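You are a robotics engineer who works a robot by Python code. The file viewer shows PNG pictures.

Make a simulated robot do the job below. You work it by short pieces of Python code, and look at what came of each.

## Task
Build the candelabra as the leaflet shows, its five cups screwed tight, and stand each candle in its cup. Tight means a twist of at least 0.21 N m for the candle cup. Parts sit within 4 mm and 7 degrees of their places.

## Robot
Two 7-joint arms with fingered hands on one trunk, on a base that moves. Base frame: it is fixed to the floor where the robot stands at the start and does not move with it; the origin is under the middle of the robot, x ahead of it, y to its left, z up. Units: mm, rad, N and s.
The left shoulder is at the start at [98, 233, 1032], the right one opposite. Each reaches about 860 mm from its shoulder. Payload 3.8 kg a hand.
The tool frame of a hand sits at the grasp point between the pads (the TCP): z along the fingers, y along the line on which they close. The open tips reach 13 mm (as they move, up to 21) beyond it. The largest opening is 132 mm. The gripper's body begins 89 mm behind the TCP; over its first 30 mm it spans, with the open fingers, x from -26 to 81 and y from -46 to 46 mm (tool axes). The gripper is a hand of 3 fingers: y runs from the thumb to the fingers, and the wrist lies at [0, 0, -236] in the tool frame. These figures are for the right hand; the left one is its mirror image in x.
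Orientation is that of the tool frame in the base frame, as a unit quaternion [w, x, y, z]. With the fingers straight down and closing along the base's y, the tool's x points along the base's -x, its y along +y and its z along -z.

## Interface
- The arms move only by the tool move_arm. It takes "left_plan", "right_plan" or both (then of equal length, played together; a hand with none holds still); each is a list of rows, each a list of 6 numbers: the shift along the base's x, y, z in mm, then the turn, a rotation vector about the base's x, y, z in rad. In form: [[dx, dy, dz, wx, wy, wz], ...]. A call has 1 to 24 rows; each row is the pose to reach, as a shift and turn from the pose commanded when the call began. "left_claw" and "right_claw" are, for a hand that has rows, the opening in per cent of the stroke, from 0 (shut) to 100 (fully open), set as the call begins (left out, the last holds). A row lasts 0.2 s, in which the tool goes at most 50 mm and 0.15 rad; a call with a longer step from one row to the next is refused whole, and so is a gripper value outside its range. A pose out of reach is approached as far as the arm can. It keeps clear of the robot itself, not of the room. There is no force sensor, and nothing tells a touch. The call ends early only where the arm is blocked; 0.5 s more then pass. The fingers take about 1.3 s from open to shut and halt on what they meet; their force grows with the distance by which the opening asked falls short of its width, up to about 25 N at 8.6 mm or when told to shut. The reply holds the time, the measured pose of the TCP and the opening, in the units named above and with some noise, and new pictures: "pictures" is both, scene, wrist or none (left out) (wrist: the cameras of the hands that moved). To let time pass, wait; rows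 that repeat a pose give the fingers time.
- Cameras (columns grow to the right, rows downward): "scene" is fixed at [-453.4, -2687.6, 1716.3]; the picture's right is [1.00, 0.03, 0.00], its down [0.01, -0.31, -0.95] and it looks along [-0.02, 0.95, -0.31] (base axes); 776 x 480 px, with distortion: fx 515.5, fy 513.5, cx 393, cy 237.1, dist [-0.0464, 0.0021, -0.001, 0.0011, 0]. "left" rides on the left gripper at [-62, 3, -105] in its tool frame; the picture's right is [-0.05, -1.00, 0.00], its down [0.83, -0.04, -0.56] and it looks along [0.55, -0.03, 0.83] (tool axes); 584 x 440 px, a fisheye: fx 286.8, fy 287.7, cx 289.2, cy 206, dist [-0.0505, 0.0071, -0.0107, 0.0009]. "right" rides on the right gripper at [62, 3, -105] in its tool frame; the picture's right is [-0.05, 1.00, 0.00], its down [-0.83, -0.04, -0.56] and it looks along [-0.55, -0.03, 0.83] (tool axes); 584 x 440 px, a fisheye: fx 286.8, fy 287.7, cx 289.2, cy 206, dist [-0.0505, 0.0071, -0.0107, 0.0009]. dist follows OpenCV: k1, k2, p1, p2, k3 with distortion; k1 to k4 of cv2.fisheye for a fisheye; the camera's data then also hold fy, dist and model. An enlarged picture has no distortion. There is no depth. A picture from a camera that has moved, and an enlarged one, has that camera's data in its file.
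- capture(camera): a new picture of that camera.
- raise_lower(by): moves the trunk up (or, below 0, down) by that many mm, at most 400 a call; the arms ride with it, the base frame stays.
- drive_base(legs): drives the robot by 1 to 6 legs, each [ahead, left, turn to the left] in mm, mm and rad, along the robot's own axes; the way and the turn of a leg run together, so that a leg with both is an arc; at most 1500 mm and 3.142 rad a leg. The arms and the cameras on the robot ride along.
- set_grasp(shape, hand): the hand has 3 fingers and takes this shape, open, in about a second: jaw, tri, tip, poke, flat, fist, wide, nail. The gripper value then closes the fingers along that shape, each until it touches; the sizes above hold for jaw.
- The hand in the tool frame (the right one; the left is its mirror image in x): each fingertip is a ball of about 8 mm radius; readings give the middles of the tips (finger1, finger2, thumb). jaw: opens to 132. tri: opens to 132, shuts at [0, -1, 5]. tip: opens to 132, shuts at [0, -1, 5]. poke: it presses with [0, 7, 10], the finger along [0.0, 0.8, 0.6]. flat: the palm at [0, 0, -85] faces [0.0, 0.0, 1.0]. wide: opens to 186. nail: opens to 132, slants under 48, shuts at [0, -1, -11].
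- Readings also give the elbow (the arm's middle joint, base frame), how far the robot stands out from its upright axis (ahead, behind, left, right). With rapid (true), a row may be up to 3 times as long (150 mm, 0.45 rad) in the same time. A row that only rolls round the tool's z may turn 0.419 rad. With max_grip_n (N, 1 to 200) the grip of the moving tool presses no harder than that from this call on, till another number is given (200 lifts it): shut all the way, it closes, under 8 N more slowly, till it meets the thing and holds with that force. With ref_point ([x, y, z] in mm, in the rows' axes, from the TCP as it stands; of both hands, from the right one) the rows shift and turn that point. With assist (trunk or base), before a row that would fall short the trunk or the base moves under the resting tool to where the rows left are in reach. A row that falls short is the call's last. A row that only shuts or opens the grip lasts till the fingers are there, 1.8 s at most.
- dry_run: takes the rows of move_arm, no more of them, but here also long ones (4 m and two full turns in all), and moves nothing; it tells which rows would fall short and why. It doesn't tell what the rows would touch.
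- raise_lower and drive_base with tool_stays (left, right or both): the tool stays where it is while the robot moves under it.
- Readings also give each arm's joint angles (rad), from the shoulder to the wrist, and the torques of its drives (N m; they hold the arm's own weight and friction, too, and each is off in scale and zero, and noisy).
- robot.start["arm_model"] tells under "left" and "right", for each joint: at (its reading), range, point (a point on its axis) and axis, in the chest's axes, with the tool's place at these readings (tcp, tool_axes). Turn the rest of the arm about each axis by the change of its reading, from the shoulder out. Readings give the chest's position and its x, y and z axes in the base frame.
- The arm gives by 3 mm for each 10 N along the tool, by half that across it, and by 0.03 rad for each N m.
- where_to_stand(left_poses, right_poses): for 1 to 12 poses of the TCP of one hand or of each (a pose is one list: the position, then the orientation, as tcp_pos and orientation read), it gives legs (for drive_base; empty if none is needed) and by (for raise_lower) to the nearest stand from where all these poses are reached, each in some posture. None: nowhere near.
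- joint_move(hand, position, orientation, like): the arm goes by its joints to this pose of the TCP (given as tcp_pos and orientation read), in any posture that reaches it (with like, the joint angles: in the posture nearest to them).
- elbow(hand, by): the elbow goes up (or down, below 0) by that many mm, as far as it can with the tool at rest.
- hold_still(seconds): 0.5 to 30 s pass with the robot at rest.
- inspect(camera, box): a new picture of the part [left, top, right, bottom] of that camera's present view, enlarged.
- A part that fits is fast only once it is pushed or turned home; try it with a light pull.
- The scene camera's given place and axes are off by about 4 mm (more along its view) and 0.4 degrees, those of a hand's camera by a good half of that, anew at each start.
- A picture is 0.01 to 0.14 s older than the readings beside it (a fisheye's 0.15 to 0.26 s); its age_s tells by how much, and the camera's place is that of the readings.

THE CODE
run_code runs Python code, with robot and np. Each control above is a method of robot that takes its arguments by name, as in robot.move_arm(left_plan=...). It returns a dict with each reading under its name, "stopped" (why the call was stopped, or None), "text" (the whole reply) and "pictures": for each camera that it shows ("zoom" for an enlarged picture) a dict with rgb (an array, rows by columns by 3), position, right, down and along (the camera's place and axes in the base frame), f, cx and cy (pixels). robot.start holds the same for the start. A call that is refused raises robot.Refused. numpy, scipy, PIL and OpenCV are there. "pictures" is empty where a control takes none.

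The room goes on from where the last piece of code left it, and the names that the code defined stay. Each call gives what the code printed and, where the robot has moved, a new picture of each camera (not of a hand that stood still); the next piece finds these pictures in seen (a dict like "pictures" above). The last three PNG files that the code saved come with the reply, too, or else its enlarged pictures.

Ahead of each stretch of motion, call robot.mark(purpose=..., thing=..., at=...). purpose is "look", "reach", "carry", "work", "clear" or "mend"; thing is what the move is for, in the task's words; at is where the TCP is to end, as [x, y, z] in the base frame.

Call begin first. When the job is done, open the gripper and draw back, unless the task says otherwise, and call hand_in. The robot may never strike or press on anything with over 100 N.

Request:
begin()

```text
The code runs in /workdir/runs/start0.
time_s: 0.0
left_tcp_pos: [436.2, 53.2, 996.7]
left_orientation: [0.0, 0.001, 1.0, 0.0]
left_width: 131.9
left_shape: jaw
left_fingertips: [[-11.6, 73.0, 5.0], [12.3, 74.3, 5.3], [-0.1, -75.6, 4.6]]
left_joint angles: [2.182, 0.84, -0.88, 1.798, -1.264, 2.002, -0.019]
left_joint torques: [14.42, 3.5, 4.89, 2.02, 0.19, -0.34, -0.34]
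left_elbow: [403.0, 319.0, 1103.6]
right_tcp_pos: [371.5, -234.9, 1057.3]
right_orientation: [0.0, 0.0, 1.0, -0.001]
right_width: 132.0
right_shape: jaw
right_fingertips: [[12.4, 74.3, 4.6], [-11.7, 74.4, 5.5], [-0.8, -75.3, 5.2]]
right_joint angles: [2.309, 1.492, -0.922, 2.039, 2.224, -2.011, -0.288]
right_joint torques: [9.63, 1.2, 4.9, -2.75, 0.01, 0.09, 0.08]
right_elbow: [274.5, -481.8, 1149.8]
trunk travel left (down, up): [-325.0, 157.0]
robot x, y, heading: [-1.0, -3.5, -0.007]
stands out: [523.0, 283.0, 387.0, 549.0]
chest position: [51.9, 0.2, 1024.7]
chest axes: [[0.8578, 0.0, -0.514], [0.0, 1.0, 0.0], [0.514, 0.0, 0.8578]]
at 0 s; pictures: scene, right, left
```

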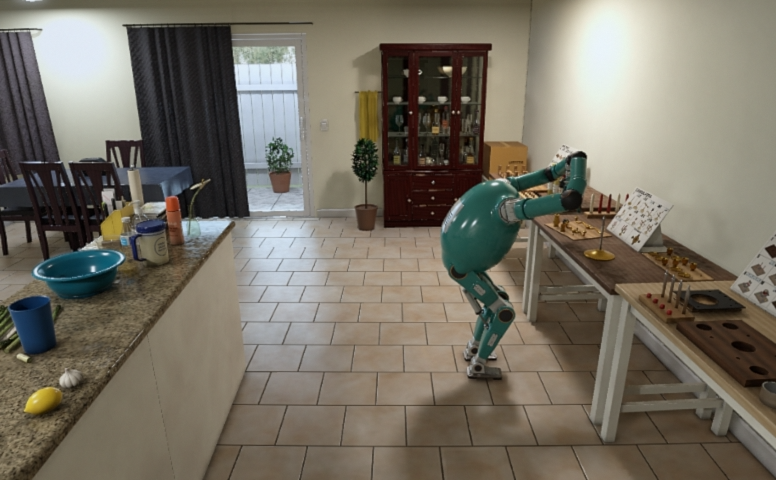

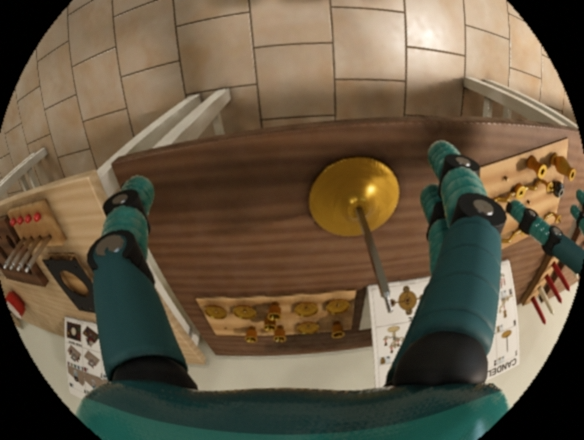

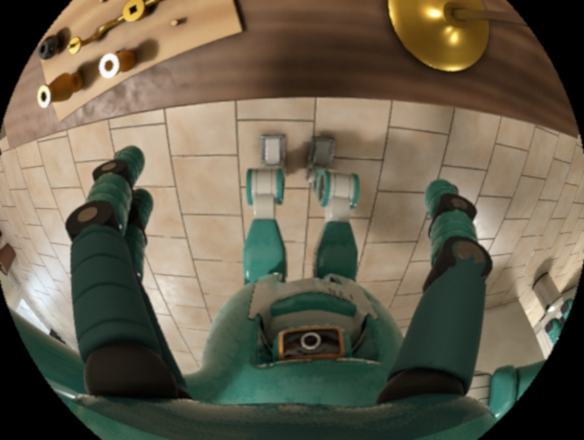

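```python
print(robot.start.keys())
for k,v in robot.start['pictures'].items():
    print(k,{a:b for a,b in v.items() if a!='rgb'})
print(robot.start['arm_model'])
r=robot.inspect(camera='scene',box=[595,175,695,265])
r=robot.inspect(camera='scene',box=[535,185,635,265])
r=robot.inspect(camera='scene',box=[625,225,725,300])
print(r['text'])
```

```text
dict_keys(['stopped', 'text', 'time_s', 'left_tcp_pos', 'left_orientation', 'left_width', 'left_shape', 'left_fingertips', 'left_joint angles', 'left_joint torques', 'left_elbow', 'right_tcp_pos', 'right_orientation', 'right_width', 'right_shape', 'right_fingertips', 'right_joint angles', 'right_joint torques', 'right_elbow', 'trunk travel left (down, up)', 'robot x, y, heading', 'stands out', 'chest position', 'chest axes', 'pictures', 'arm_model'])
scene {'position': array([ -453.4, -2687.6,  1716.3]), 'right': array([0.9997, 0.0257, 0.    ]), 'down': array([ 0.008 , -0.311 , -0.9504]), 'along': array([-0.0244,  0.9501, -0.3111]), 'f': 515.5, 'cx': 393.0, 'cy': 237.1, 'fy': 513.5, 'dist': array([-0.0464,  0.0021, -0.001 ,  0.0011,  0.    ]), 'model': 'radial', 'age_s': 0.035}
right {'position': array([ 309.3, -231.6, 1161.5]), 'right': array([0.0513, 0.9987, 0.    ]), 'down': array([ 0.8303, -0.0426,  0.5558]), 'along': array([ 0.555 , -0.0285, -0.8314]), 'f': 286.8, 'cx': 289.2, 'cy': 206.0, 'fy': 287.7, 'dist': array([-0.0505,  0.0071, -0.0107,  0.0009]), 'model': 'fisheye', 'age_s': 0.169}
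left {'position': array([ 497.9,   56.7, 1102.4]), 'right': array([ 5.220e-02, -9.986e-01,  7.000e-04]), 'down': array([-0.8307, -0.043 ,  0.5551]), 'along': array([-0.5543, -0.0296, -0.8318]), 'f': 286.8, 'cx': 289.2, 'cy': 206.0, 'fy': 287.7, 'dist': array([-0.0505,  0.0071, -0.0107,  0.0009]), 'model': 'fisheye', 'age_s': 0.198}
{'left': {'at': [2.18236, 0.8402, -0.87895, 1.79786, -1.26449, 2.00137, -0.02007], 'range': [[-1.15192, 2.96706], [-0.40143, 2.56563], [-2.56563, 2.56563], [0.03491, 2.51327], [-2.86234, 2.86234], [-2.00713, 2.00713], [-3.00197, 3.00197]], 'point': [[20.0, 173.9, 0.0], [36.7, 233.4, 30.7], [104.6, 266.9, 90.9], [261.8, 319.7, 246.7], [262.8, 237.5, 303.2], [222.6, 53.6, 377.5], [250.9, 53.6, 330.4]], 'axis': [[0.0, -0.9553, -0.2955], [-0.5741, -0.242, 0.7822], [-0.7022, -0.3459, -0.6224], [0.7108, -0.392, -0.5841], [0.1989, 0.9085, -0.3676], [0.8576, 0.0201, 0.5139], [-0.514, 0.0001, 0.8578]], 'slides': [False, False, False, False, False, False, False], 'tcp': [344.1, 53.6, 174.8], 'tool_axes': [[-0.8578, -0.0001, -0.514], [-0.0001, 1.0, -0.0002], [0.514, -0.0001, -0.8578]]}, 'right': {'at': [2.30925, 1.49173, -0.92223, 2.03837, 2.2232, -2.0101, -0.28885], 'range': [[-1.15192, 2.96706], [-0.40143, 2.56563], [-2.56563, 2.56563], [0.03491, 2.51327], [-2.86234, 2.86234], [-2.00713, 2.00713], [-3.00197, 3.00197]], 'point': [[20.0, -173.9, 0.0], [35.1, -232.8, 32.6], [61.6, -311.6, 82.2], [127.5, -478.7, 222.0], [136.8, -410.0, 293.7], [137.3, -234.5, 394.3], [165.6, -234.5, 347.2]], 'axis': [[0.0, -0.9553, 0.2955], [0.6731, -0.2185, -0.7065], [0.2736, -0.8139, 0.5125], [-0.9515, -0.151, 0.2682], [0.0025, 0.8676, 0.4972], [0.8222, -0.2848, 0.4929], [0.5141, -0.0001, -0.8577]], 'slides': [False, False, False, False, False, False, False], 'tcp': [258.8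, -234.5, 191.6], 'tool_axes': [[-0.8577, -0.0001, -0.5141], [0.0, 1.0, -0.0001], [0.5141, -0.0001, -0.8577]]}}
6.26 times; it has an f, cx and cy of its own
at 0 s; pictures: 002_zoom.png, 003_zoom.png, 004_zoom.png
```

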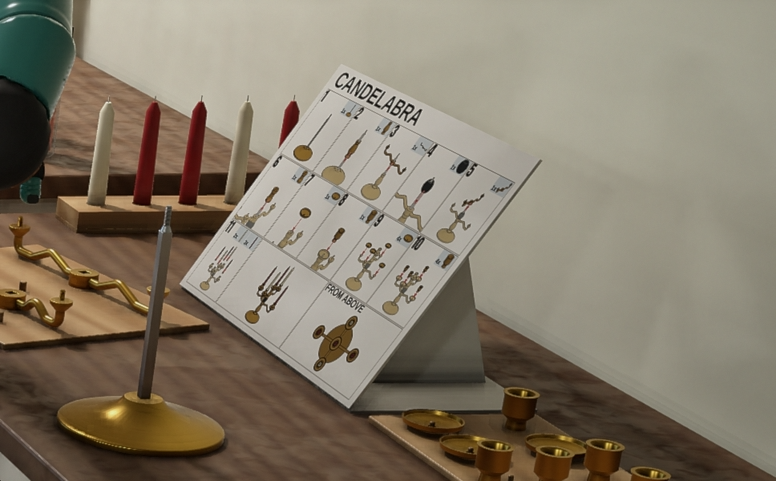

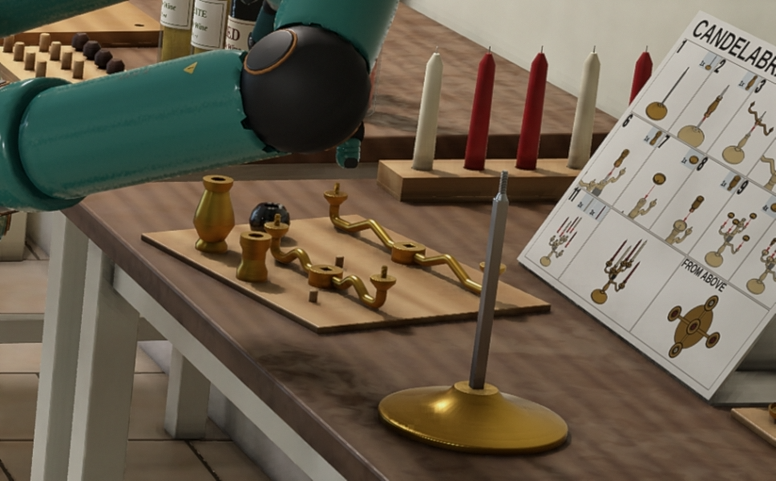

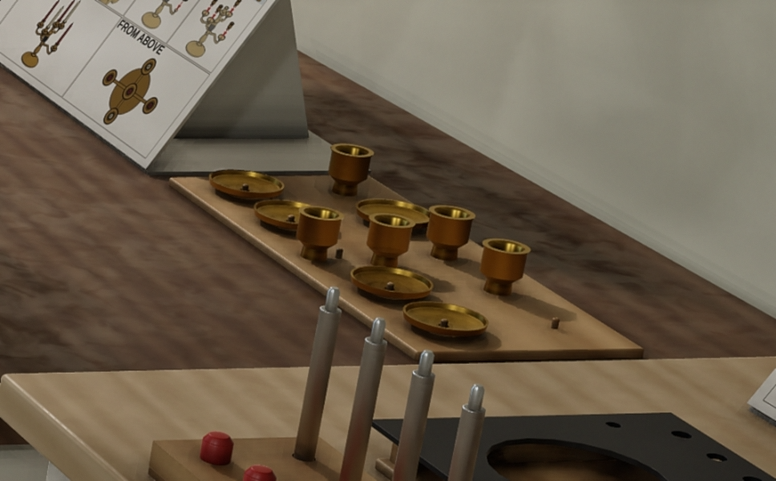

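```python
r=robot.inspect(camera='scene',box=[612,182,678,250])
print(r['text'], {a:b for a,b in r['pictures']['zoom'].items() if a!='rgb'}, r['pictures']['zoom']['rgb'].shape)
r=robot.inspect(camera='right',box=[360,250,530,400])
print(r['text'], {a:b for a,b in r['pictures']['zoom'].items() if a!='rgb'}, r['pictures']['zoom']['rgb'].shape)
r=robot.inspect(camera='right',box=[185,270,375,360])
```

```text
6.95 times; it has an f, cx and cy of its own {'position': array([ -453.4, -2687.6,  1716.3]), 'right': array([0.9997, 0.0257, 0.    ]), 'down': array([ 0.008 , -0.311 , -0.9504]), 'along': array([-0.0244,  0.9501, -0.3111]), 'f': 3583.0, 'cx': -1382.1, 'cy': 388.5, 'age_s': 0.035} (481, 776, 3)
1.03 times; it has an f, cx and cy of its own {'position': array([ 309.3, -231.6, 1161.5]), 'right': array([0.0513, 0.9987, 0.    ]), 'down': array([ 0.8303, -0.0426,  0.5558]), 'along': array([ 0.555 , -0.0285, -0.8314]), 'f': 294.0, 'cx': -46.6, 'cy': -46.6, 'age_s': 0.169} (584, 584, 3)
at 0 s; pictures: 005_zoom.png, 006_zoom.png, 007_zoom.png
```

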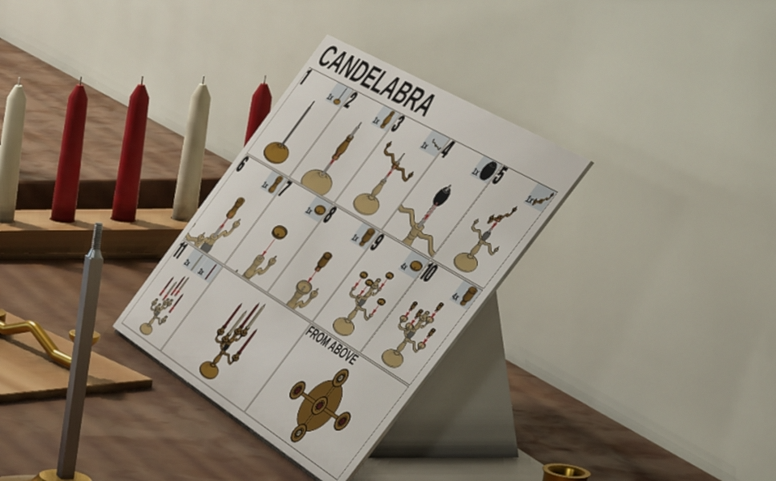

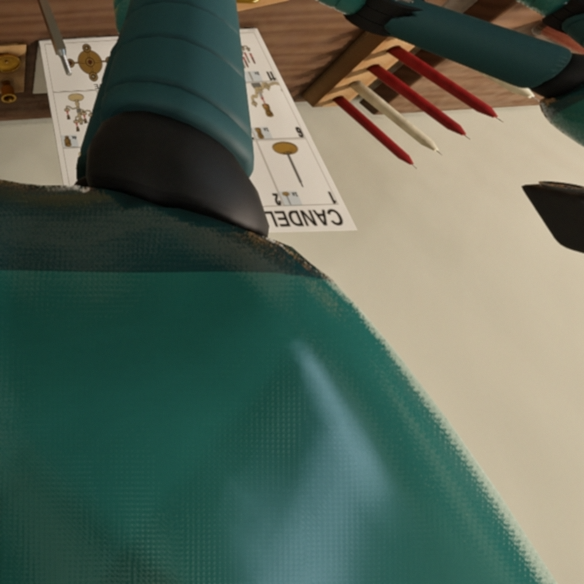

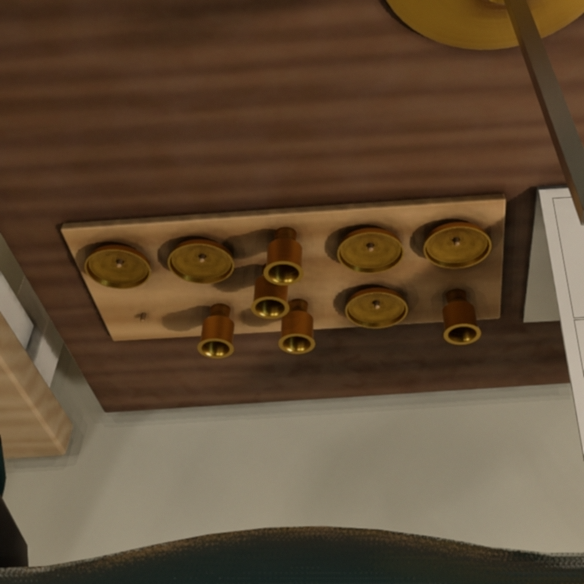

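```python
import cv2, numpy as np
from PIL import Image
from scipy.spatial.transform import Rotation as Rot
np.set_printoptions(precision=3,suppress=True,linewidth=160)
def ray(cam,u,v):
    f=cam['f']; fy=cam.get('fy',f)
    m=cam.get('model',None)
    K=np.array([[f,0,cam['cx']],[0,fy,cam['cy']],[0,0,1.]])
    p=np.array([[[u,v]]],float)
    if m=='fisheye':
        xd=(u-cam['cx'])/f; yd=(v-cam['cy'])/fy; td=np.hypot(xd,yd); k=cam['dist']; t=td
        for i in range(30):
            g=t*(1+k[0]*t**2+k[1]*t**4+k[2]*t**6+k[3]*t**8)-td
            dg=1+3*k[0]*t**2+5*k[1]*t**4+7*k[2]*t**6+9*k[3]*t**8
            t-=g/dg
        s=np.sin(t)/max(td,1e-9)
        d=xd*s*cam['right']+yd*s*cam['down']+np.cos(t)*cam['along']
    else:
        if m=='radial':
            x,y=cv2.undistortPoints(p,K,np.array(cam['dist']))[0,0]
        else:
            x=(u-cam['cx'])/f; y=(v-cam['cy'])/fy
        d=x*cam['right']+y*cam['down']+cam['along']
    return np.array(cam['position'],float), d/np.linalg.norm(d)
def proj(cam,P):
    P=np.atleast_2d(np.array(P,float))-cam['position']
    x=P@cam['right'];y=P@cam['down'];z=P@cam['along']
    f=cam['f']; fy=cam.get('fy',f); m=cam.get('model',None)
    if m=='fisheye':
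        r=np.hypot(x,y); t=np.arctan2(r,z); k=cam['dist']
        td=t*(1+k[0]*t**2+k[1]*t**4+k[2]*t**6+k[3]*t**8)
        a=x/np.maximum(r,1e-9)*td; b=y/np.maximum(r,1e-9)*td
    else:
        a=x/z;b=y/z
        if m=='radial':
            k=cam['dist']; r2=a*a+b*b; s=1+k[0]*r2+k[1]*r2**2+k[4]*r2**3
            a,b=a*s+2*k[2]*a*b+k[3]*(r2+2*a*a), b*s+k[2]*(r2+2*b*b)+2*k[3]*a*b
    return np.stack([a*f+cam['cx'],b*fy+cam['cy']],1)
def onz(cam,u,v,z):
    o,d=ray(cam,u,v); return o+d*(z-o[2])/d[2]
def tri(*obs):
    A=np.zeros((3,3));b=np.zeros(3);rs=[]
    for cam,u,v in obs:
        o,d=ray(cam,u,v); M=np.eye(3)-np.outer(d,d); A+=M;b+=M@o; rs.append((o,M))
    P=np.linalg.solve(A,b)
    return P,[round(float(np.linalg.norm(M@(P-o))),1) for o,M in rs]
def zoom(c,box):
    return robot.inspect(camera=c,box=[int(x) for x in box])['pictures']['zoom']
def save(img,name): Image.fromarray(np.ascontiguousarray(img)).save(name)
S0=robot.start['pictures']
zl=zoom('scene',[606,182,678,256])
save(zl['rgb'],'a.png')
```

```text
at 0 s; pictures: a.png
```

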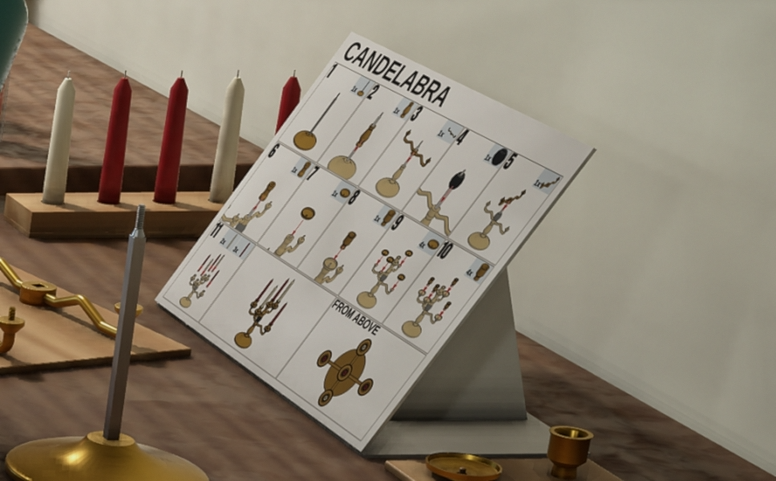

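```python
src=np.float32([[351,31],[594,148],[361,451],[155,299]])
W,H=1400,1050
M=cv2.getPerspectiveTransform(src,np.float32([[0,0],[W,0],[W,H],[0,H]]))
save(cv2.warpPerspective(zl['rgb'],M,(W,H),flags=cv2.INTER_CUBIC),'a.png')
```

```text
at 0 s; pictures: a.png
```

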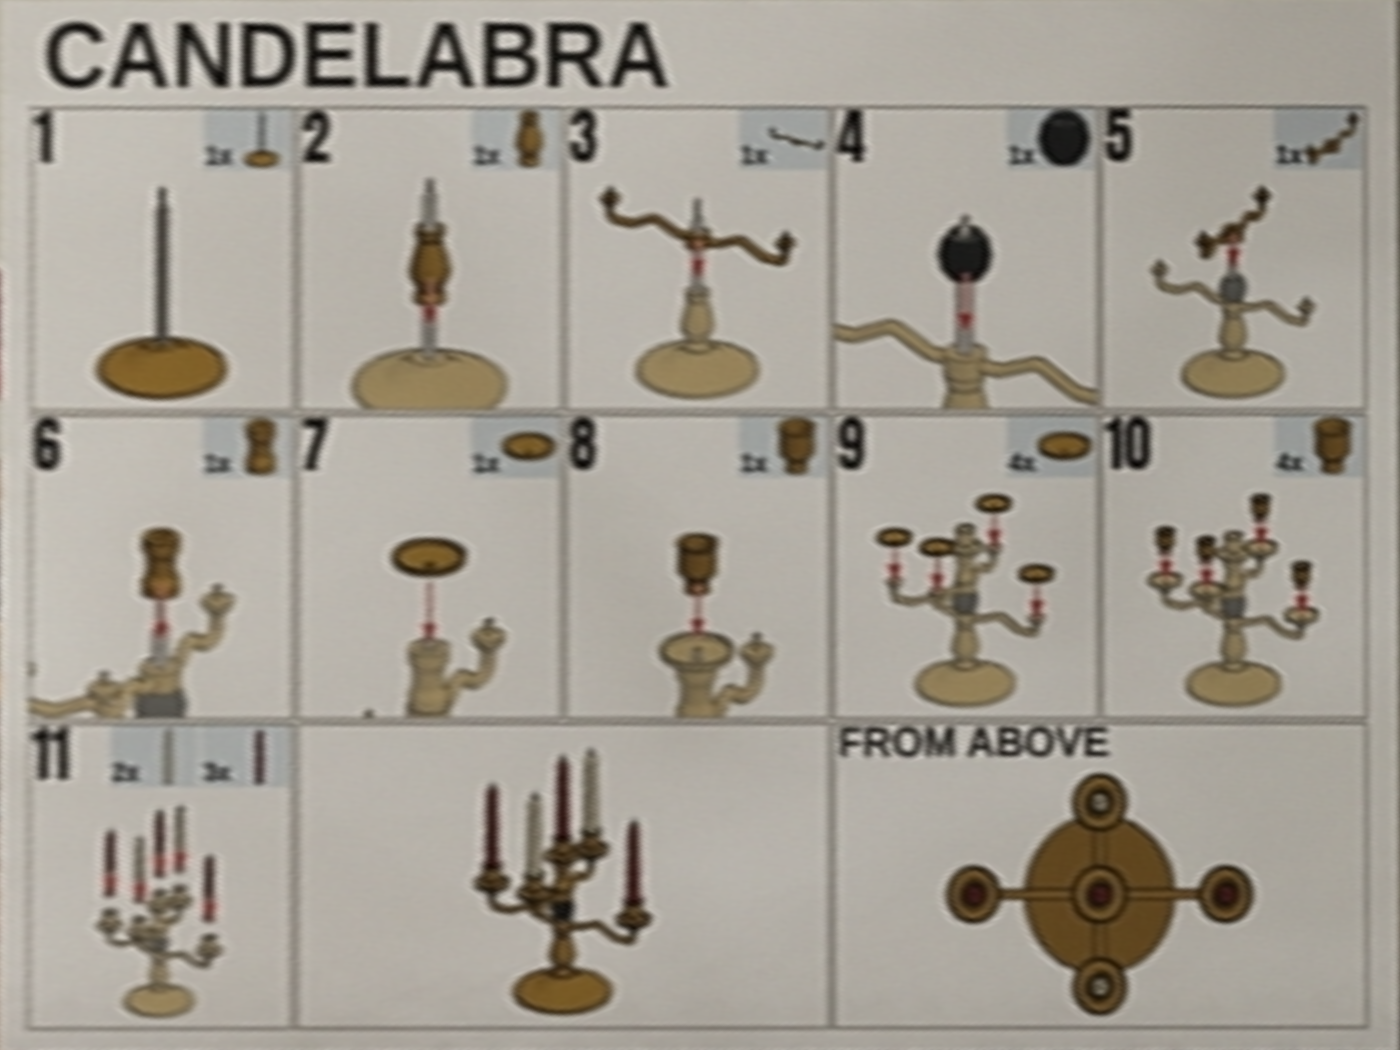

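```python
zA=zoom('left',[20,0,250,130]); save(zA['rgb'],'a.png')
zB=zoom('right',[300,145,420,320]); save(zB['rgb'],'b.png')
zC=zoom('right',[470,130,584,260]); save(zC['rgb'],'c.png')
for z in (zA,zB,zC): print({a:b for a,b in z.items() if a!='rgb'}, z['rgb'].shape)
```

```text
{'position': array([ 497.9,   56.7, 1102.4]), 'right': array([ 0.052, -0.999,  0.001]), 'down': array([-0.831, -0.043,  0.555]), 'along': array([-0.554, -0.03 , -0.832]), 'f': 291.5, 'cx': 625.0, 'cy': 625.0, 'age_s': 0.198} (584, 584, 3)
{'position': array([ 309.3, -231.6, 1161.5]), 'right': array([0.051, 0.999, 0.   ]), 'down': array([ 0.83 , -0.043,  0.556]), 'along': array([ 0.555, -0.029, -0.831]), 'f': 835.0, 'cx': 52.9, 'cy': 196.4, 'age_s': 0.169} (584, 584, 3)
{'position': array([ 309.3, -231.6, 1161.5]), 'right': array([0.051, 0.999, 0.   ]), 'down': array([ 0.83 , -0.043,  0.556]), 'along': array([ 0.555, -0.029, -0.831]), 'f': 136.2, 'cx': 291.8, 'cy': 291.8, 'age_s': 0.169} (584, 584, 3)
at 0 s; pictures: a.png, b.png, c.png
```

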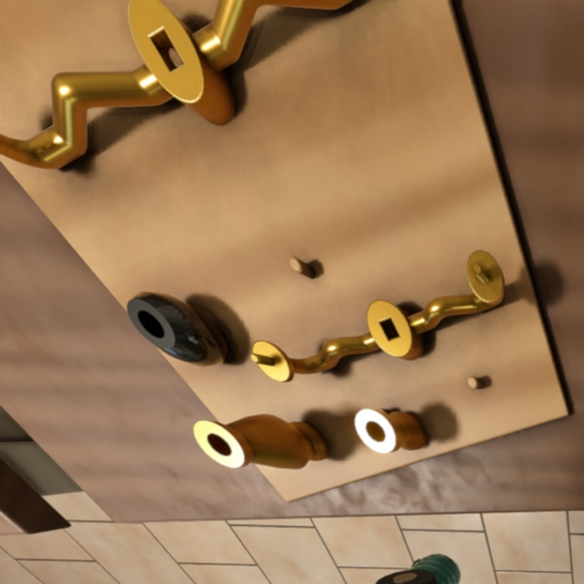

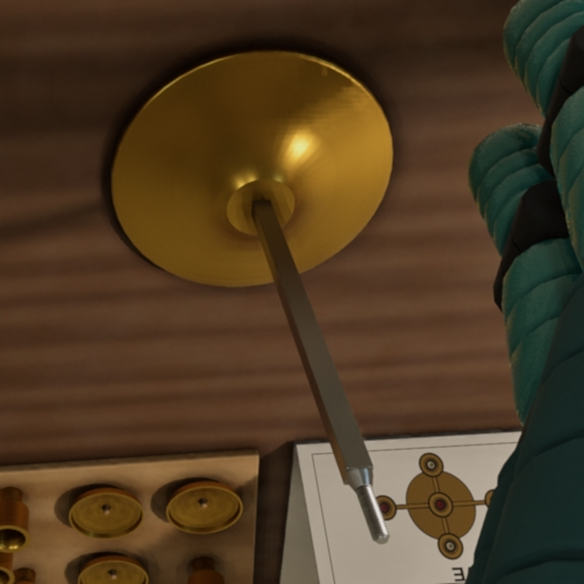

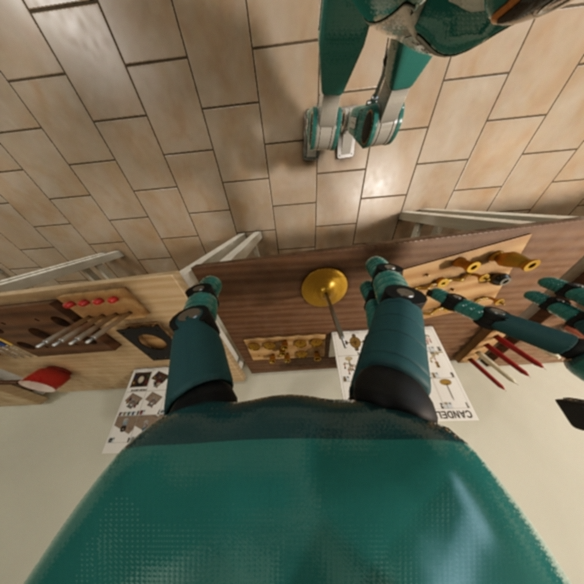

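```python
zD=zoom('left',[380,0,510,90]); save(zD['rgb'],'a.png')
zE=zoom('scene',[545,205,615,265]); save(cv2.resize(zE['rgb'],None,fx=1.8,fy=1.8,interpolation=cv2.INTER_CUBIC),'b.png')
zF=zoom('left',[25,25,145,115]); save(zF['rgb'],'c.png')
for z in (zD,zE,zF): print({a:b for a,b in z.items() if a!='rgb'}, z['rgb'].shape)
```

```text
{'position': array([ 497.9,   56.7, 1102.4]), 'right': array([ 0.052, -0.999,  0.001]), 'down': array([-0.831, -0.043,  0.555]), 'along': array([-0.554, -0.03 , -0.832]), 'f': 326.0, 'cx': -115.4, 'cy': 699.0, 'age_s': 0.198} (584, 584, 3)
{'position': array([ -453.4, -2687.6,  1716.3]), 'right': array([1.   , 0.026, 0.   ]), 'down': array([ 0.008, -0.311, -0.95 ]), 'along': array([-0.024,  0.95 , -0.311]), 'f': 4086.2, 'cx': -1103.0, 'cy': 256.6, 'age_s': 0.035} (481, 776, 3)
{'position': array([ 497.9,   56.7, 1102.4]), 'right': array([ 0.052, -0.999,  0.001]), 'down': array([-0.831, -0.043,  0.555]), 'along': array([-0.554, -0.03 , -0.832]), 'f': 328.7, 'cx': 704.8, 'cy': 704.8, 'age_s': 0.198} (584, 584, 3)
at 0 s; pictures: a.png, b.png, c.png
```

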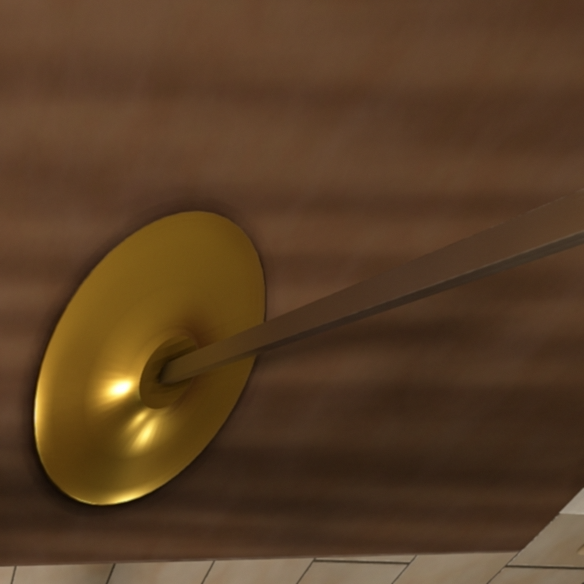

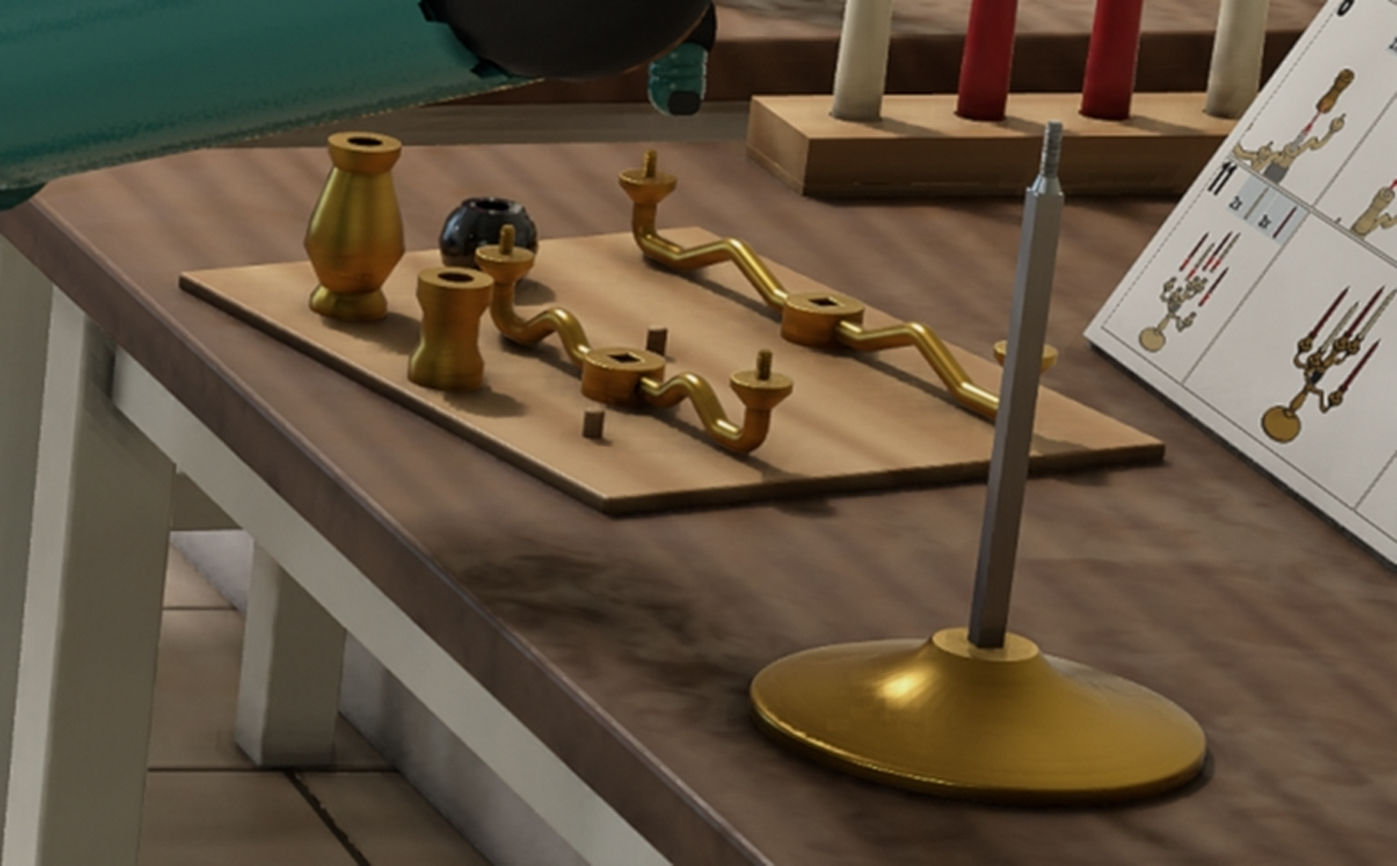

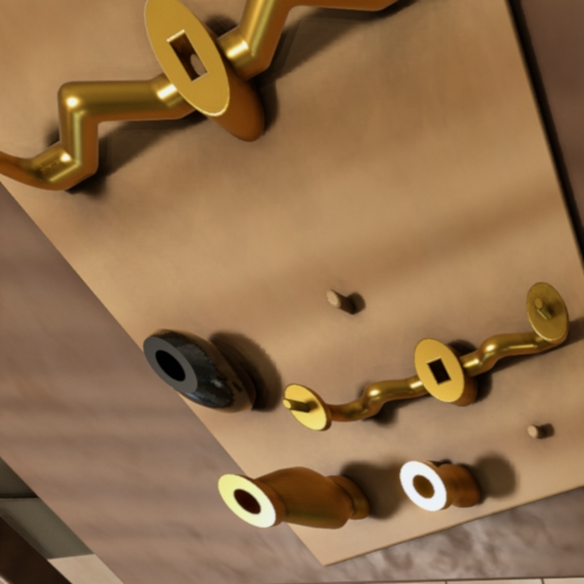

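```python
s=1/1.8
print('foot RL',tri((zB,261,206),(zD,168,374)))
print('foot R S',tri((zB,261,206),(zE,985*s,643*s)))
print('foot L S',tri((zD,168,374),(zE,985*s,643*s)))
print('top R S',tri((zB,381,538),(zE,1053*s,124*s)))
for n,a,b in [('vase',(247,500),(364,141)),('spool',(423,485),(455,277)),('ball',(170,363),(489,204)),('short hub',(439,370),(623,358)),('long hub',(187,55),(822,302)),('short stud L',(289,403),(507,228)),('short stud R',(541,304),(765,353)),('tray corner',(325,564),(180,274))]:
    print(n,tri((zF,*a),(zE,b[0]*s,b[1]*s)))
```

```text
foot RL (array([ 568.343, -133.663,  792.925]), [1.0, 1.0])
foot R S (array([ 556.023, -140.307,  819.118]), [5.9, 5.9])
foot L S (array([ 566.382, -121.8  ,  814.927]), [2.2, 2.2])
top R S (array([ 555.924, -140.005, 1009.742]), [9.2, 9.2])
vase (array([469.959, 335.194, 872.655]), [8.1, 8.1])
spool (array([483.653, 244.293, 842.807]), [5.4, 5.4])
ball (array([534.731, 367.727, 838.632]), [6.2, 6.2])
short hub (array([546.868, 225.891, 815.966]), [2.3, 2.3])
long hub (array([646.612, 294.959, 819.913]), [1.4, 1.4])
short stud L (array([520.613, 300.877, 848.037]), [4.9, 4.9])
short stud R (array([572.552, 145.903, 843.481]), [0.4, 0.4])
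tray corner (array([415.333, 394.811, 794.307]), [9.3, 9.3])
at 0 s; pictures: none, as the robot has not moved
```

```python
zG=zoom('right',[190,285,360,350]); save(cv2.resize(zG['rgb'],None,fx=2,fy=2,interpolation=cv2.INTER_CUBIC),'a.png')
zH=zoom('scene',[640,240,716,288]); save(cv2.resize(zH['rgb'],None,fx=1.8,fy=1.8,interpolation=cv2.INTER_CUBIC),'b.png')
zI=zoom('scene',[570,180,645,228]); save(cv2.resize(zI['rgb'],None,fx=1.8,fy=1.8,interpolation=cv2.INTER_CUBIC),'c.png')
```

```text
at 0 s; pictures: a.png, b.png, c.png
```

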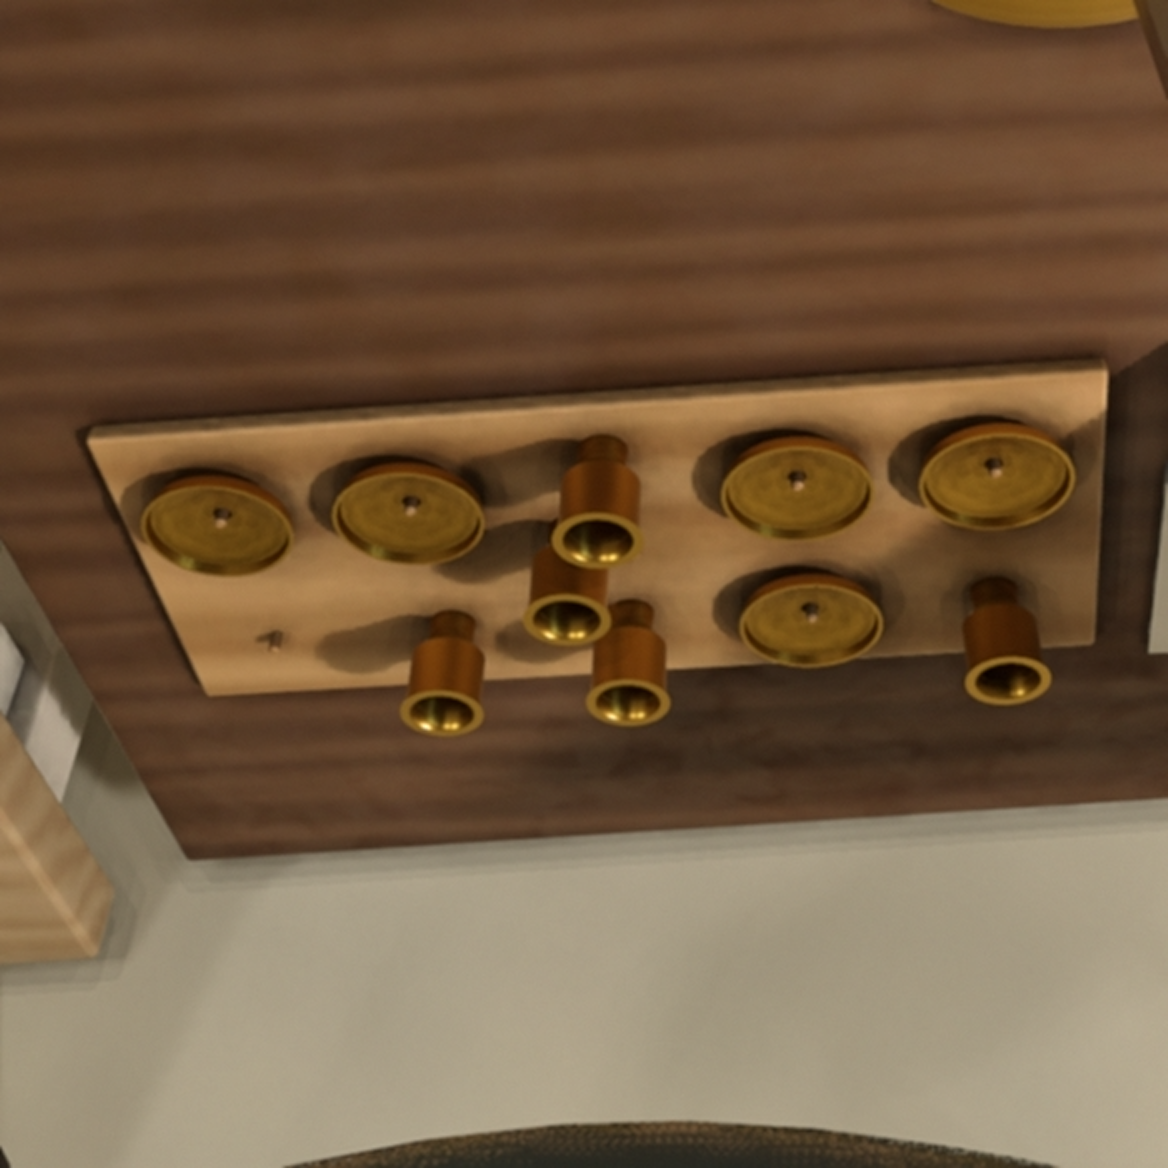

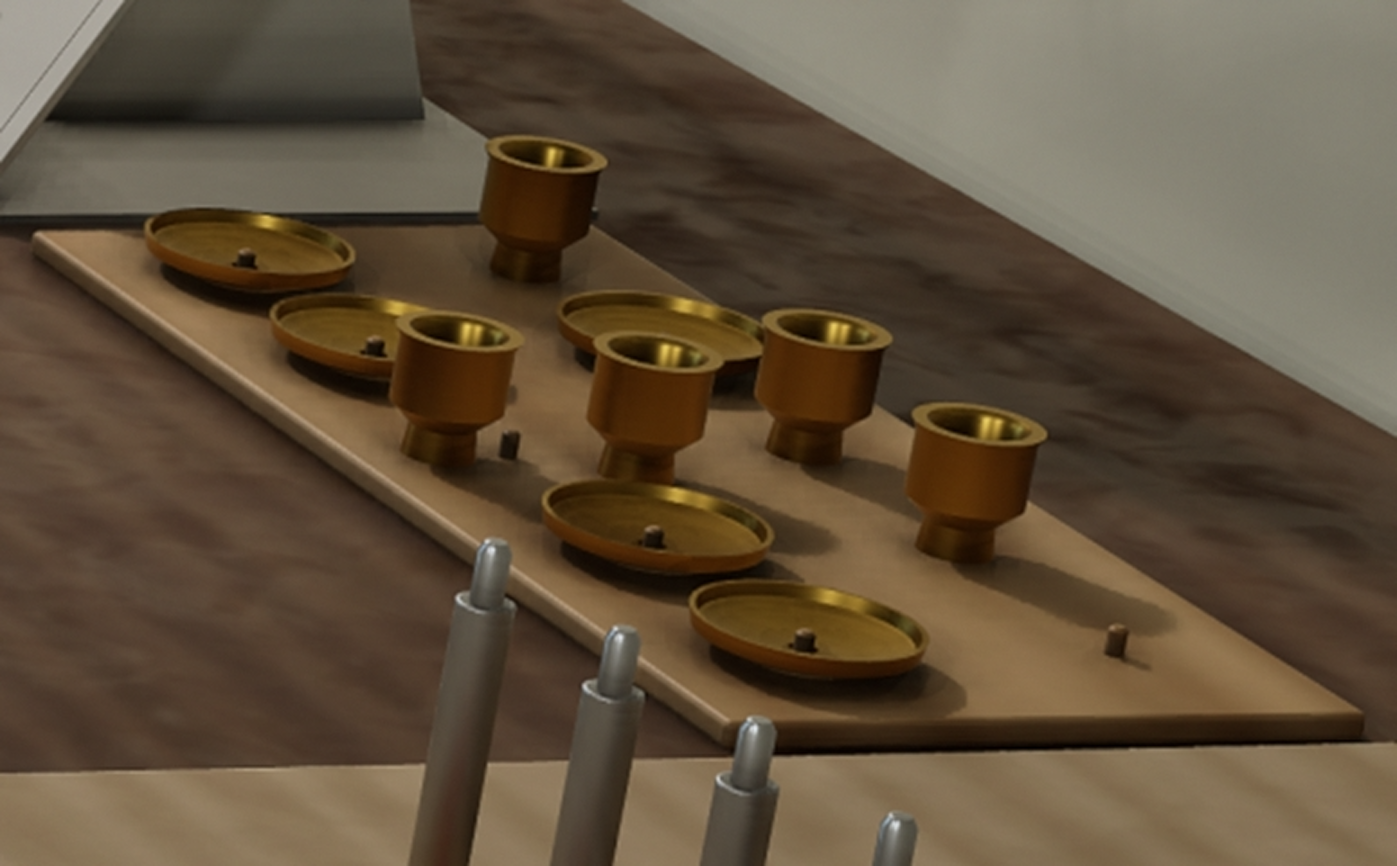

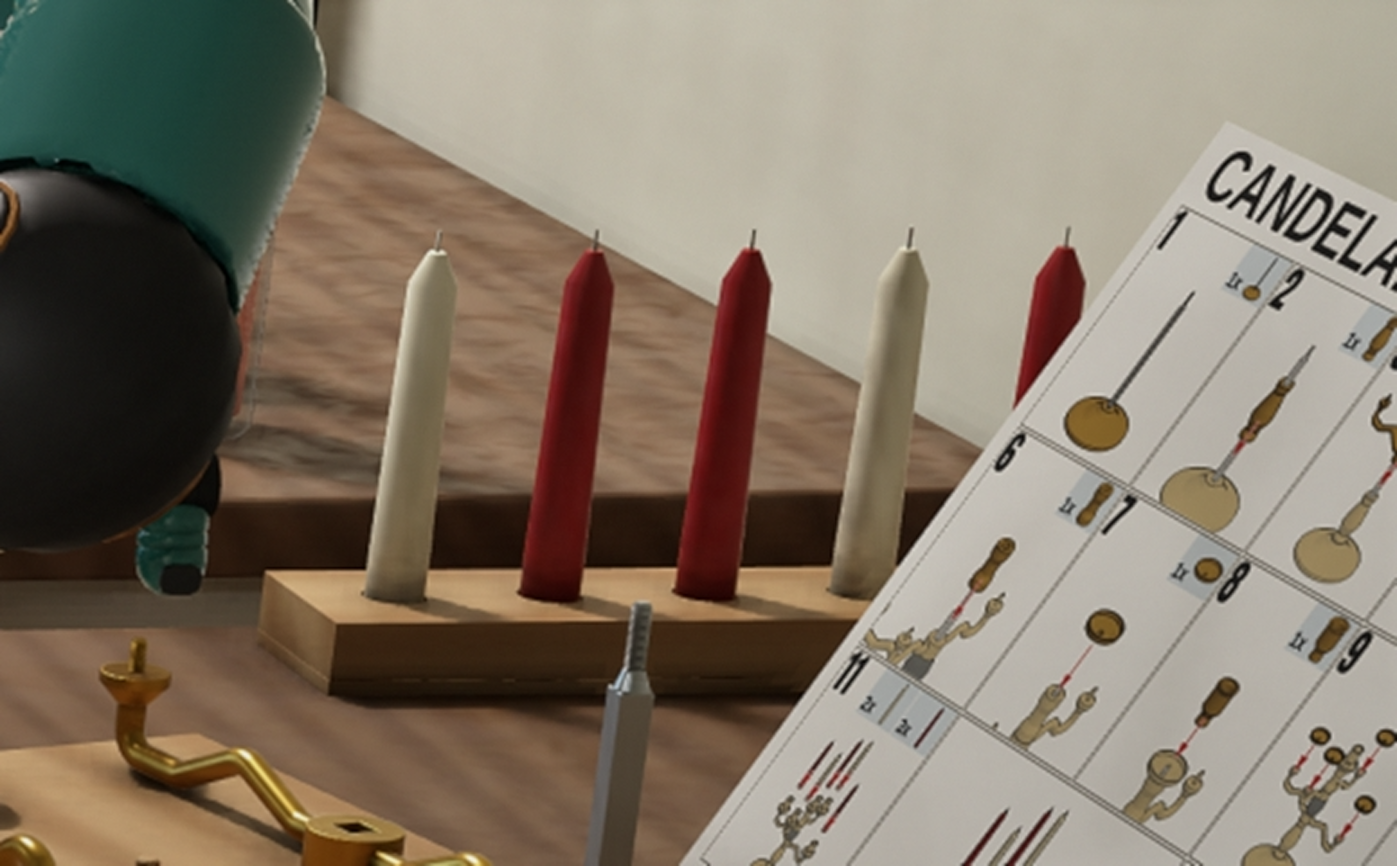

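```python
from scipy.optimize import least_squares
zJ=zoom('right',[500,240,580,330])
s=1/1.8;h=.5
obs={ # name: list of (camkey, zoomdict,u,v)
'foot':[('R',zB,261,206),('L',zD,168,374),('S',zE,985*s,643*s)],
'top':[('R',zB,381,538),('S',zE,1053*s,124*s)],
}
for n,a,b in [('vase',(247,500),(364,141)),('spool',(423,485),(455,277)),('ball',(170,363),(489,204)),('shub',(439,370),(623,358)),('lhub',(187,55),(822,302)),('sstudL',(289,403),(507,228)),('sstudR',(541,304),(765,353)),('trayL',(325,564),(180,274)),('peg1',(335,297),(657,329)),('peg2',(534,431),(594,412))]:
    obs[n]=[('L',zF,*a),('S',zE,b[0]*s,b[1]*s)]
for n,a,b in [('pan1',(994,468),(246,252)),('pan2',(797,482),(375,341)),('pan3',(411,507),(653,530)),('pan4',(221,519),(805,633)),('cup1',(596,540),(459,331)),('cup2',(566,619),(658,351)),('cup3',(628,702),(827,329)),('cup4',(442,713),(979,424)),('cup5',(1007,680),(546,154)),('peg3',(275,645),(1118,628)),('tc1',(1107,372),(35,235)),('tc2',(88,438),(730,722)),('tc3',(208,696),(1362,712)),('pan5',(811,621),(665,325))]:
    obs[n]=[('R',zG,a[0]*h,a[1]*h),('S',zH,b[0]*s,b[1]*s)]
def adj(cam,p):
    c=dict(cam); R=Rot.from_rotvec(p[3:6]).as_matrix()
    c['position']=cam['position']+p[:3]
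    for k in('right','down','along'): c[k]=R@cam[k]
    return c
names=list(obs); P0=np.array([tri(*[o[1:] for o in obs[n]])[0] for n in names])
ci={'S':0,'L':1,'R':2}
def res(x):
    cp=x[:18].reshape(3,6); P=x[18:].reshape(-1,3); r=[]
    for n,p in zip(names,P):
        for k,z,u,v in obs[n]:
            o,d=ray(adj(z,cp[ci[k]]),u,v); e=(p-o)-d*((p-o)@d); r+=list(e/0.8)
    r+=list(cp[0,:3]/5)+list(cp[0,3:]/0.007)
    for i in(1,2): r+=list(cp[i,:3]/2.5)+list(cp[i,3:]/0.005)
    g=dict(zip(names,P))
    r+=list((g['foot']-g['top'])[:2]/0.5)
    for a in('tc2','tc3','trayL'): r.append((g['tc1'][2]-g[a][2])/1)
    for a in('cup2','cup3','cup4','cup5'): r.append((g['cup1'][2]-g[a][2])/1)
    r.append(g['sstudL'][2]-g['sstudR'][2]); r.append(g['peg1'][2]-g['peg2'][2])
    return np.array(r)
sol=least_squares(res,np.r_[np.zeros(18),P0.ravel()],x_scale=np.r_[[1,1,1,.002,.002,.002]*3,np.ones(P0.size)])
cp=sol.x[:18].reshape(3,6); print(cp, sol.cost)
G=dict(zip(names,sol.x[18:].reshape(-1,3)))
for n in names: print(n,G[n].round(1))
save(zJ['rgb'],'a.png')
```

```text
[[-0.452 -0.564 -1.086 -0.007  0.003 -0.001]
 [-0.877 -0.597  0.137  0.001  0.002 -0.   ]
 [ 0.99   0.738  0.135 -0.    -0.001  0.001]] 5.782317001086154
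foot [ 566.9 -133.1  795.4]
top [ 566.9 -133.2  992.4]
vase [472.9 360.5 844.4]
spool [486.3 261.6 813.9]
ball [544.  405.5 802.9]
shub [553.3 243.4 784.6]
lhub [662.5 325.1 784. ]
sstudL [527.4 329.2 815. ]
sstudR [579.2 155.5 814.9]
trayL [415.5 414.4 767.8]
peg1 [585.4 300.1 779.4]
peg2 [524.4 187.4 779.3]
pan1 [ 847.1 -147.   775.5]
pan2 [ 851.5 -218.6  775.2]
pan3 [ 859.4 -361.9  775.2]
pan4 [ 863.4 -433.8  775.1]
cup1 [ 836.9 -289.8  805.7]
cup2 [ 884.2 -304.6  805.7]
cup3 [ 940.  -286.   805.6]
cup4 [ 944.  -357.8  805.6]
cup5 [ 932.1 -142.5  805.7]
peg3 [ 947.5 -429.3  774.9]
tc1 [ 804.1 -108.6  767.7]
tc2 [ 823.7 -476.4  767.6]
tc3 [ 991.9 -467.1  768.2]
pan5 [ 935.  -214.6  778.8]
at 0 s; pictures: a.png
```

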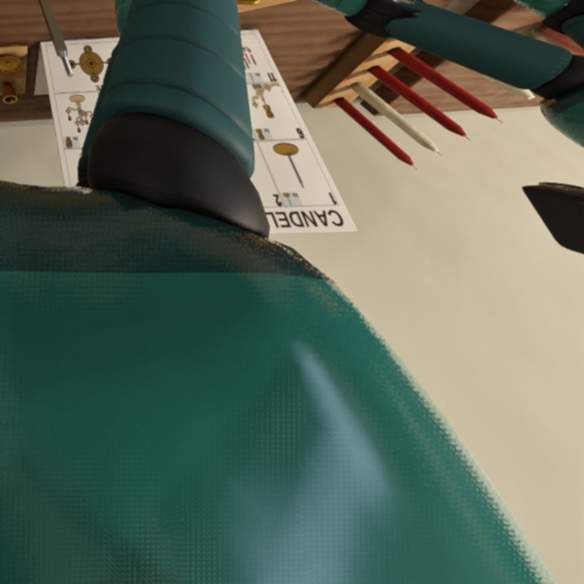

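```python
aS=lambda z:adj(z,cp[0]); aL=lambda z:adj(z,cp[1]); aR=lambda z:adj(z,cp[2])
for n,a,b in [('c5',(412,165),(1067,245)),('c4',(437,151),(910,247)),('c3',(465,135),(753,249)),('c2',(497,117),(597,250))]:
    print(n,tri((aR(zJ),*a),(aS(zI),b[0]*s,b[1]*s)))
print('leaf TL',tri((aR(zJ),357,231),(aS(zl),351,31)))
print('leaf BL',tri((aR(zJ),258,29),(aS(zl),155,299)))
print('leaf BR',tri((aR(zJ),40,41),(aS(zl),361,451)))
print('block',onz(aS(zI),330*s,693*s,760),onz(aS(zI),260*s,642*s,760))
print('table edge',onz(aS(zE),40*s,190*s,760),onz(aS(zE),790*s,860*s,760),onz(aL(zD),10,560,760),onz(aL(zD),500,550,760), onz(aR(zG),190*h,858*h,760))
print('ltray',onz(aS(zE),610*s,500*s,768),onz(aS(zE),1163*s,441*s,768),onz(aS(zE),703*s,228*s,768))
def prof(z,ax,pts):
    # radius and height of silhouette points about a vertical axis
    out=[]
    for u,v in pts:
        o,d=ray(z,u,v); t=((ax[:2]-o[:2])@d[:2])/(d[:2]@d[:2]); p=o+t*d
        out.append((round(float(np.cross(d[:2]/np.linalg.norm(d[:2]),(p-ax)[:2])),1),round(float(p[2]),1)))
    return out
P=lambda L:[(a*s,b*s) for a,b in L]
print('vase',prof(aS(zE),G['vase'],P([(327,140),(403,143),(331,166),(394,168),(305,243),(404,245),(322,283),(382,286),(309,303),(386,307),(349,141),(381,141)])))
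print('spool',prof(aS(zE),G['spool'],P([(417,277),(494,280),(424,328),(480,330),(407,372),(484,376)])))
print('ball',prof(aS(zE),G['ball'],P([(440,243),(539,245)])))
print('shub',prof(aS(zE),G['shub'],P([(583,358),(665,361),(582,388)])))
print('rod',prof(aS(zE),G['top'],P([(1044,130),(1062,131),(1040,176),(1058,177),(1027,193),(1064,194),(1036,193),(969,640),(1005,642),(932,643),(1039,648),(751,697),(1207,745)])))
print('cup',prof(aS(zH),G['cup4'],P([(911,416),(1047,432),(915,435),(1038,446),(907,487),(1028,500),(922,522),(994,530),(916,543),(994,551),(931,420),(1028,428)])))
print('pan',prof(aS(zH),G['pan4'],P([(689,600),(929,643),(692,622),(925,658),(795,638),(816,640)])))
print('lstud',tri((aS(zE),650*s,152*s),(aS(zI),139*s,641*s))[0], onz(aS(zE),650*s,152*s,815))
```

```text
c5 (array([1000.213,  610.923,  918.865]), [0.5, 0.5])
c4 (array([943.788, 611.226, 917.964]), [0.4, 0.4])
c3 (array([887.647, 612.435, 916.675]), [0.5, 0.5])
c2 (array([832.498, 615.721, 915.136]), [0.7, 0.7])
leaf TL (array([ 927.467,  340.872, 1026.918]), [0.4, 0.4])
leaf BL (array([779.16 , 338.566, 766.034]), [0.7, 0.7])
leaf BR (array([793.861, -83.012, 766.009]), [1.0, 1.0])
block [738.917 570.684 760.   ] [735.363 638.065 760.   ]
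table edge [392.208 571.784 760.   ] [ 458.097 -260.768  760.   ] [438.7  -70.33 760.  ] [ 472.232 -541.369  760.   ] [1145.186 -509.953  760.   ]
ltray [508.184 108.696 768.   ] [755.668 186.828 768.   ] [665.988 487.908 768.   ]
vase [(14.9, 843.4), (-16.1, 844.8), (12.2, 832.0), (-13.5, 833.4), (19.7, 796.9), (-20.8, 799.7), (11.1, 779.7), (-13.6, 780.7), (15.6, 770.3), (-16.1, 771.5), (5.9, 843.7), (-7.1, 844.8)]
spool [(14.9, 812.4), (-15.5, 814.1), (10.0, 790.6), (-12.1, 792.0), (14.9, 770.8), (-15.7, 772.2)]
ball [(19.0, 783.6), (-21.8, 786.7)]
shub [(15.7, 782.9), (-16.3, 785.1), (14.8, 769.9)]
rod [(3.0, 989.9), (-3.0, 990.2), (2.3, 972.9), (-3.7, 973.1), (5.8, 966.1), (-6.4, 967.1), (2.9, 966.4), (5.5, 795.8), (-6.6, 796.7), (17.9, 792.9), (-18.3, 796.0), (77.3, 764.0), (-78.5, 767.7)]
cup [(16.1, 804.2), (-15.8, 806.2), (14.4, 799.0), (-14.4, 801.8), (13.9, 783.9), (-14.6, 786.1), (8.8, 774.7), (-8.1, 776.0), (9.2, 768.4), (-9.1, 770.0), (11.3, 804.0), (-11.3, 806.4)]
pan [(27.6, 778.9), (-28.3, 778.7), (26.0, 772.9), (-28.1, 774.4), (1.9, 773.4), (-2.9, 773.9)]
lstud [ -453.852 -2688.164  1715.214] [624.526 446.78  815.   ]
at 0 s; pictures: none, as the robot has not moved
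```

```python
def Rtool(az,tilt,roll=0.):
    """fingers point along heading az (deg), tilted 'tilt' deg from straight down; roll about tool z. roll 0: tool x points back/down (y to the left of heading)"""
    R0=np.array([[-1,0,0],[0,1,0],[0,0,-1.]])
    return Rot.from_euler('z',az,degrees=True).as_matrix()@Rot.from_euler('y',-tilt,degrees=True).as_matrix()@R0@Rot.from_euler('z',roll,degrees=True).as_matrix()
def quat(R):
    q=Rot.from_matrix(R).as_quat(); return [float(q[3]),float(q[0]),float(q[1]),float(q[2])]
def Rq(q): return Rot.from_quat([q[1],q[2],q[3],q[0]]).as_matrix()
def pose(p,R): return [float(x) for x in p]+quat(R)
print(Rtool(0,45))
for t in (0,15,30,45):
    r=robot.where_to_stand(right_poses=[pose([944,-358,795],Rtool(0,t)),pose([932,-142,795],Rtool(0,t)),pose([863,-434,775],Rtool(0,t))])
    print(t,r['text'])
r=robot.where_to_stand(right_poses=[pose([567,-133,1040],Rtool(0,0))]);print(r['text'])
r=robot.where_to_stand(left_poses=[pose([1000,611,880],Rtool(0,70))]);print(r['text'])
print({k:v for k,v in r.items() if k!='text'})
```

```text
[[-0.707  0.     0.707]
 [ 0.     1.     0.   ]
 [-0.707  0.    -0.707]]
0 legs: [[300.0, -75.0, 0.0], [0.0, 0.0, 0.262]]
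by: 0.0
15 legs: [[300.0, 0.0, 0.0]]
by: 0.0
30 legs: [[300.0, 0.0, 0.0]]
by: 0.0
45 legs: [[225.0, 0.0, 0.0]]
by: 0.0
legs: [[75.0, 0.0, 0.0]]
by: 0.0
legs: [[300.0, 75.0, 0.0]]
by: 0.0
{'stopped': None, 'legs': [[300.0, 75.0, 0.0]], 'by': 0.0, 'pictures': {}}
at 0 s; pictures: scene
```

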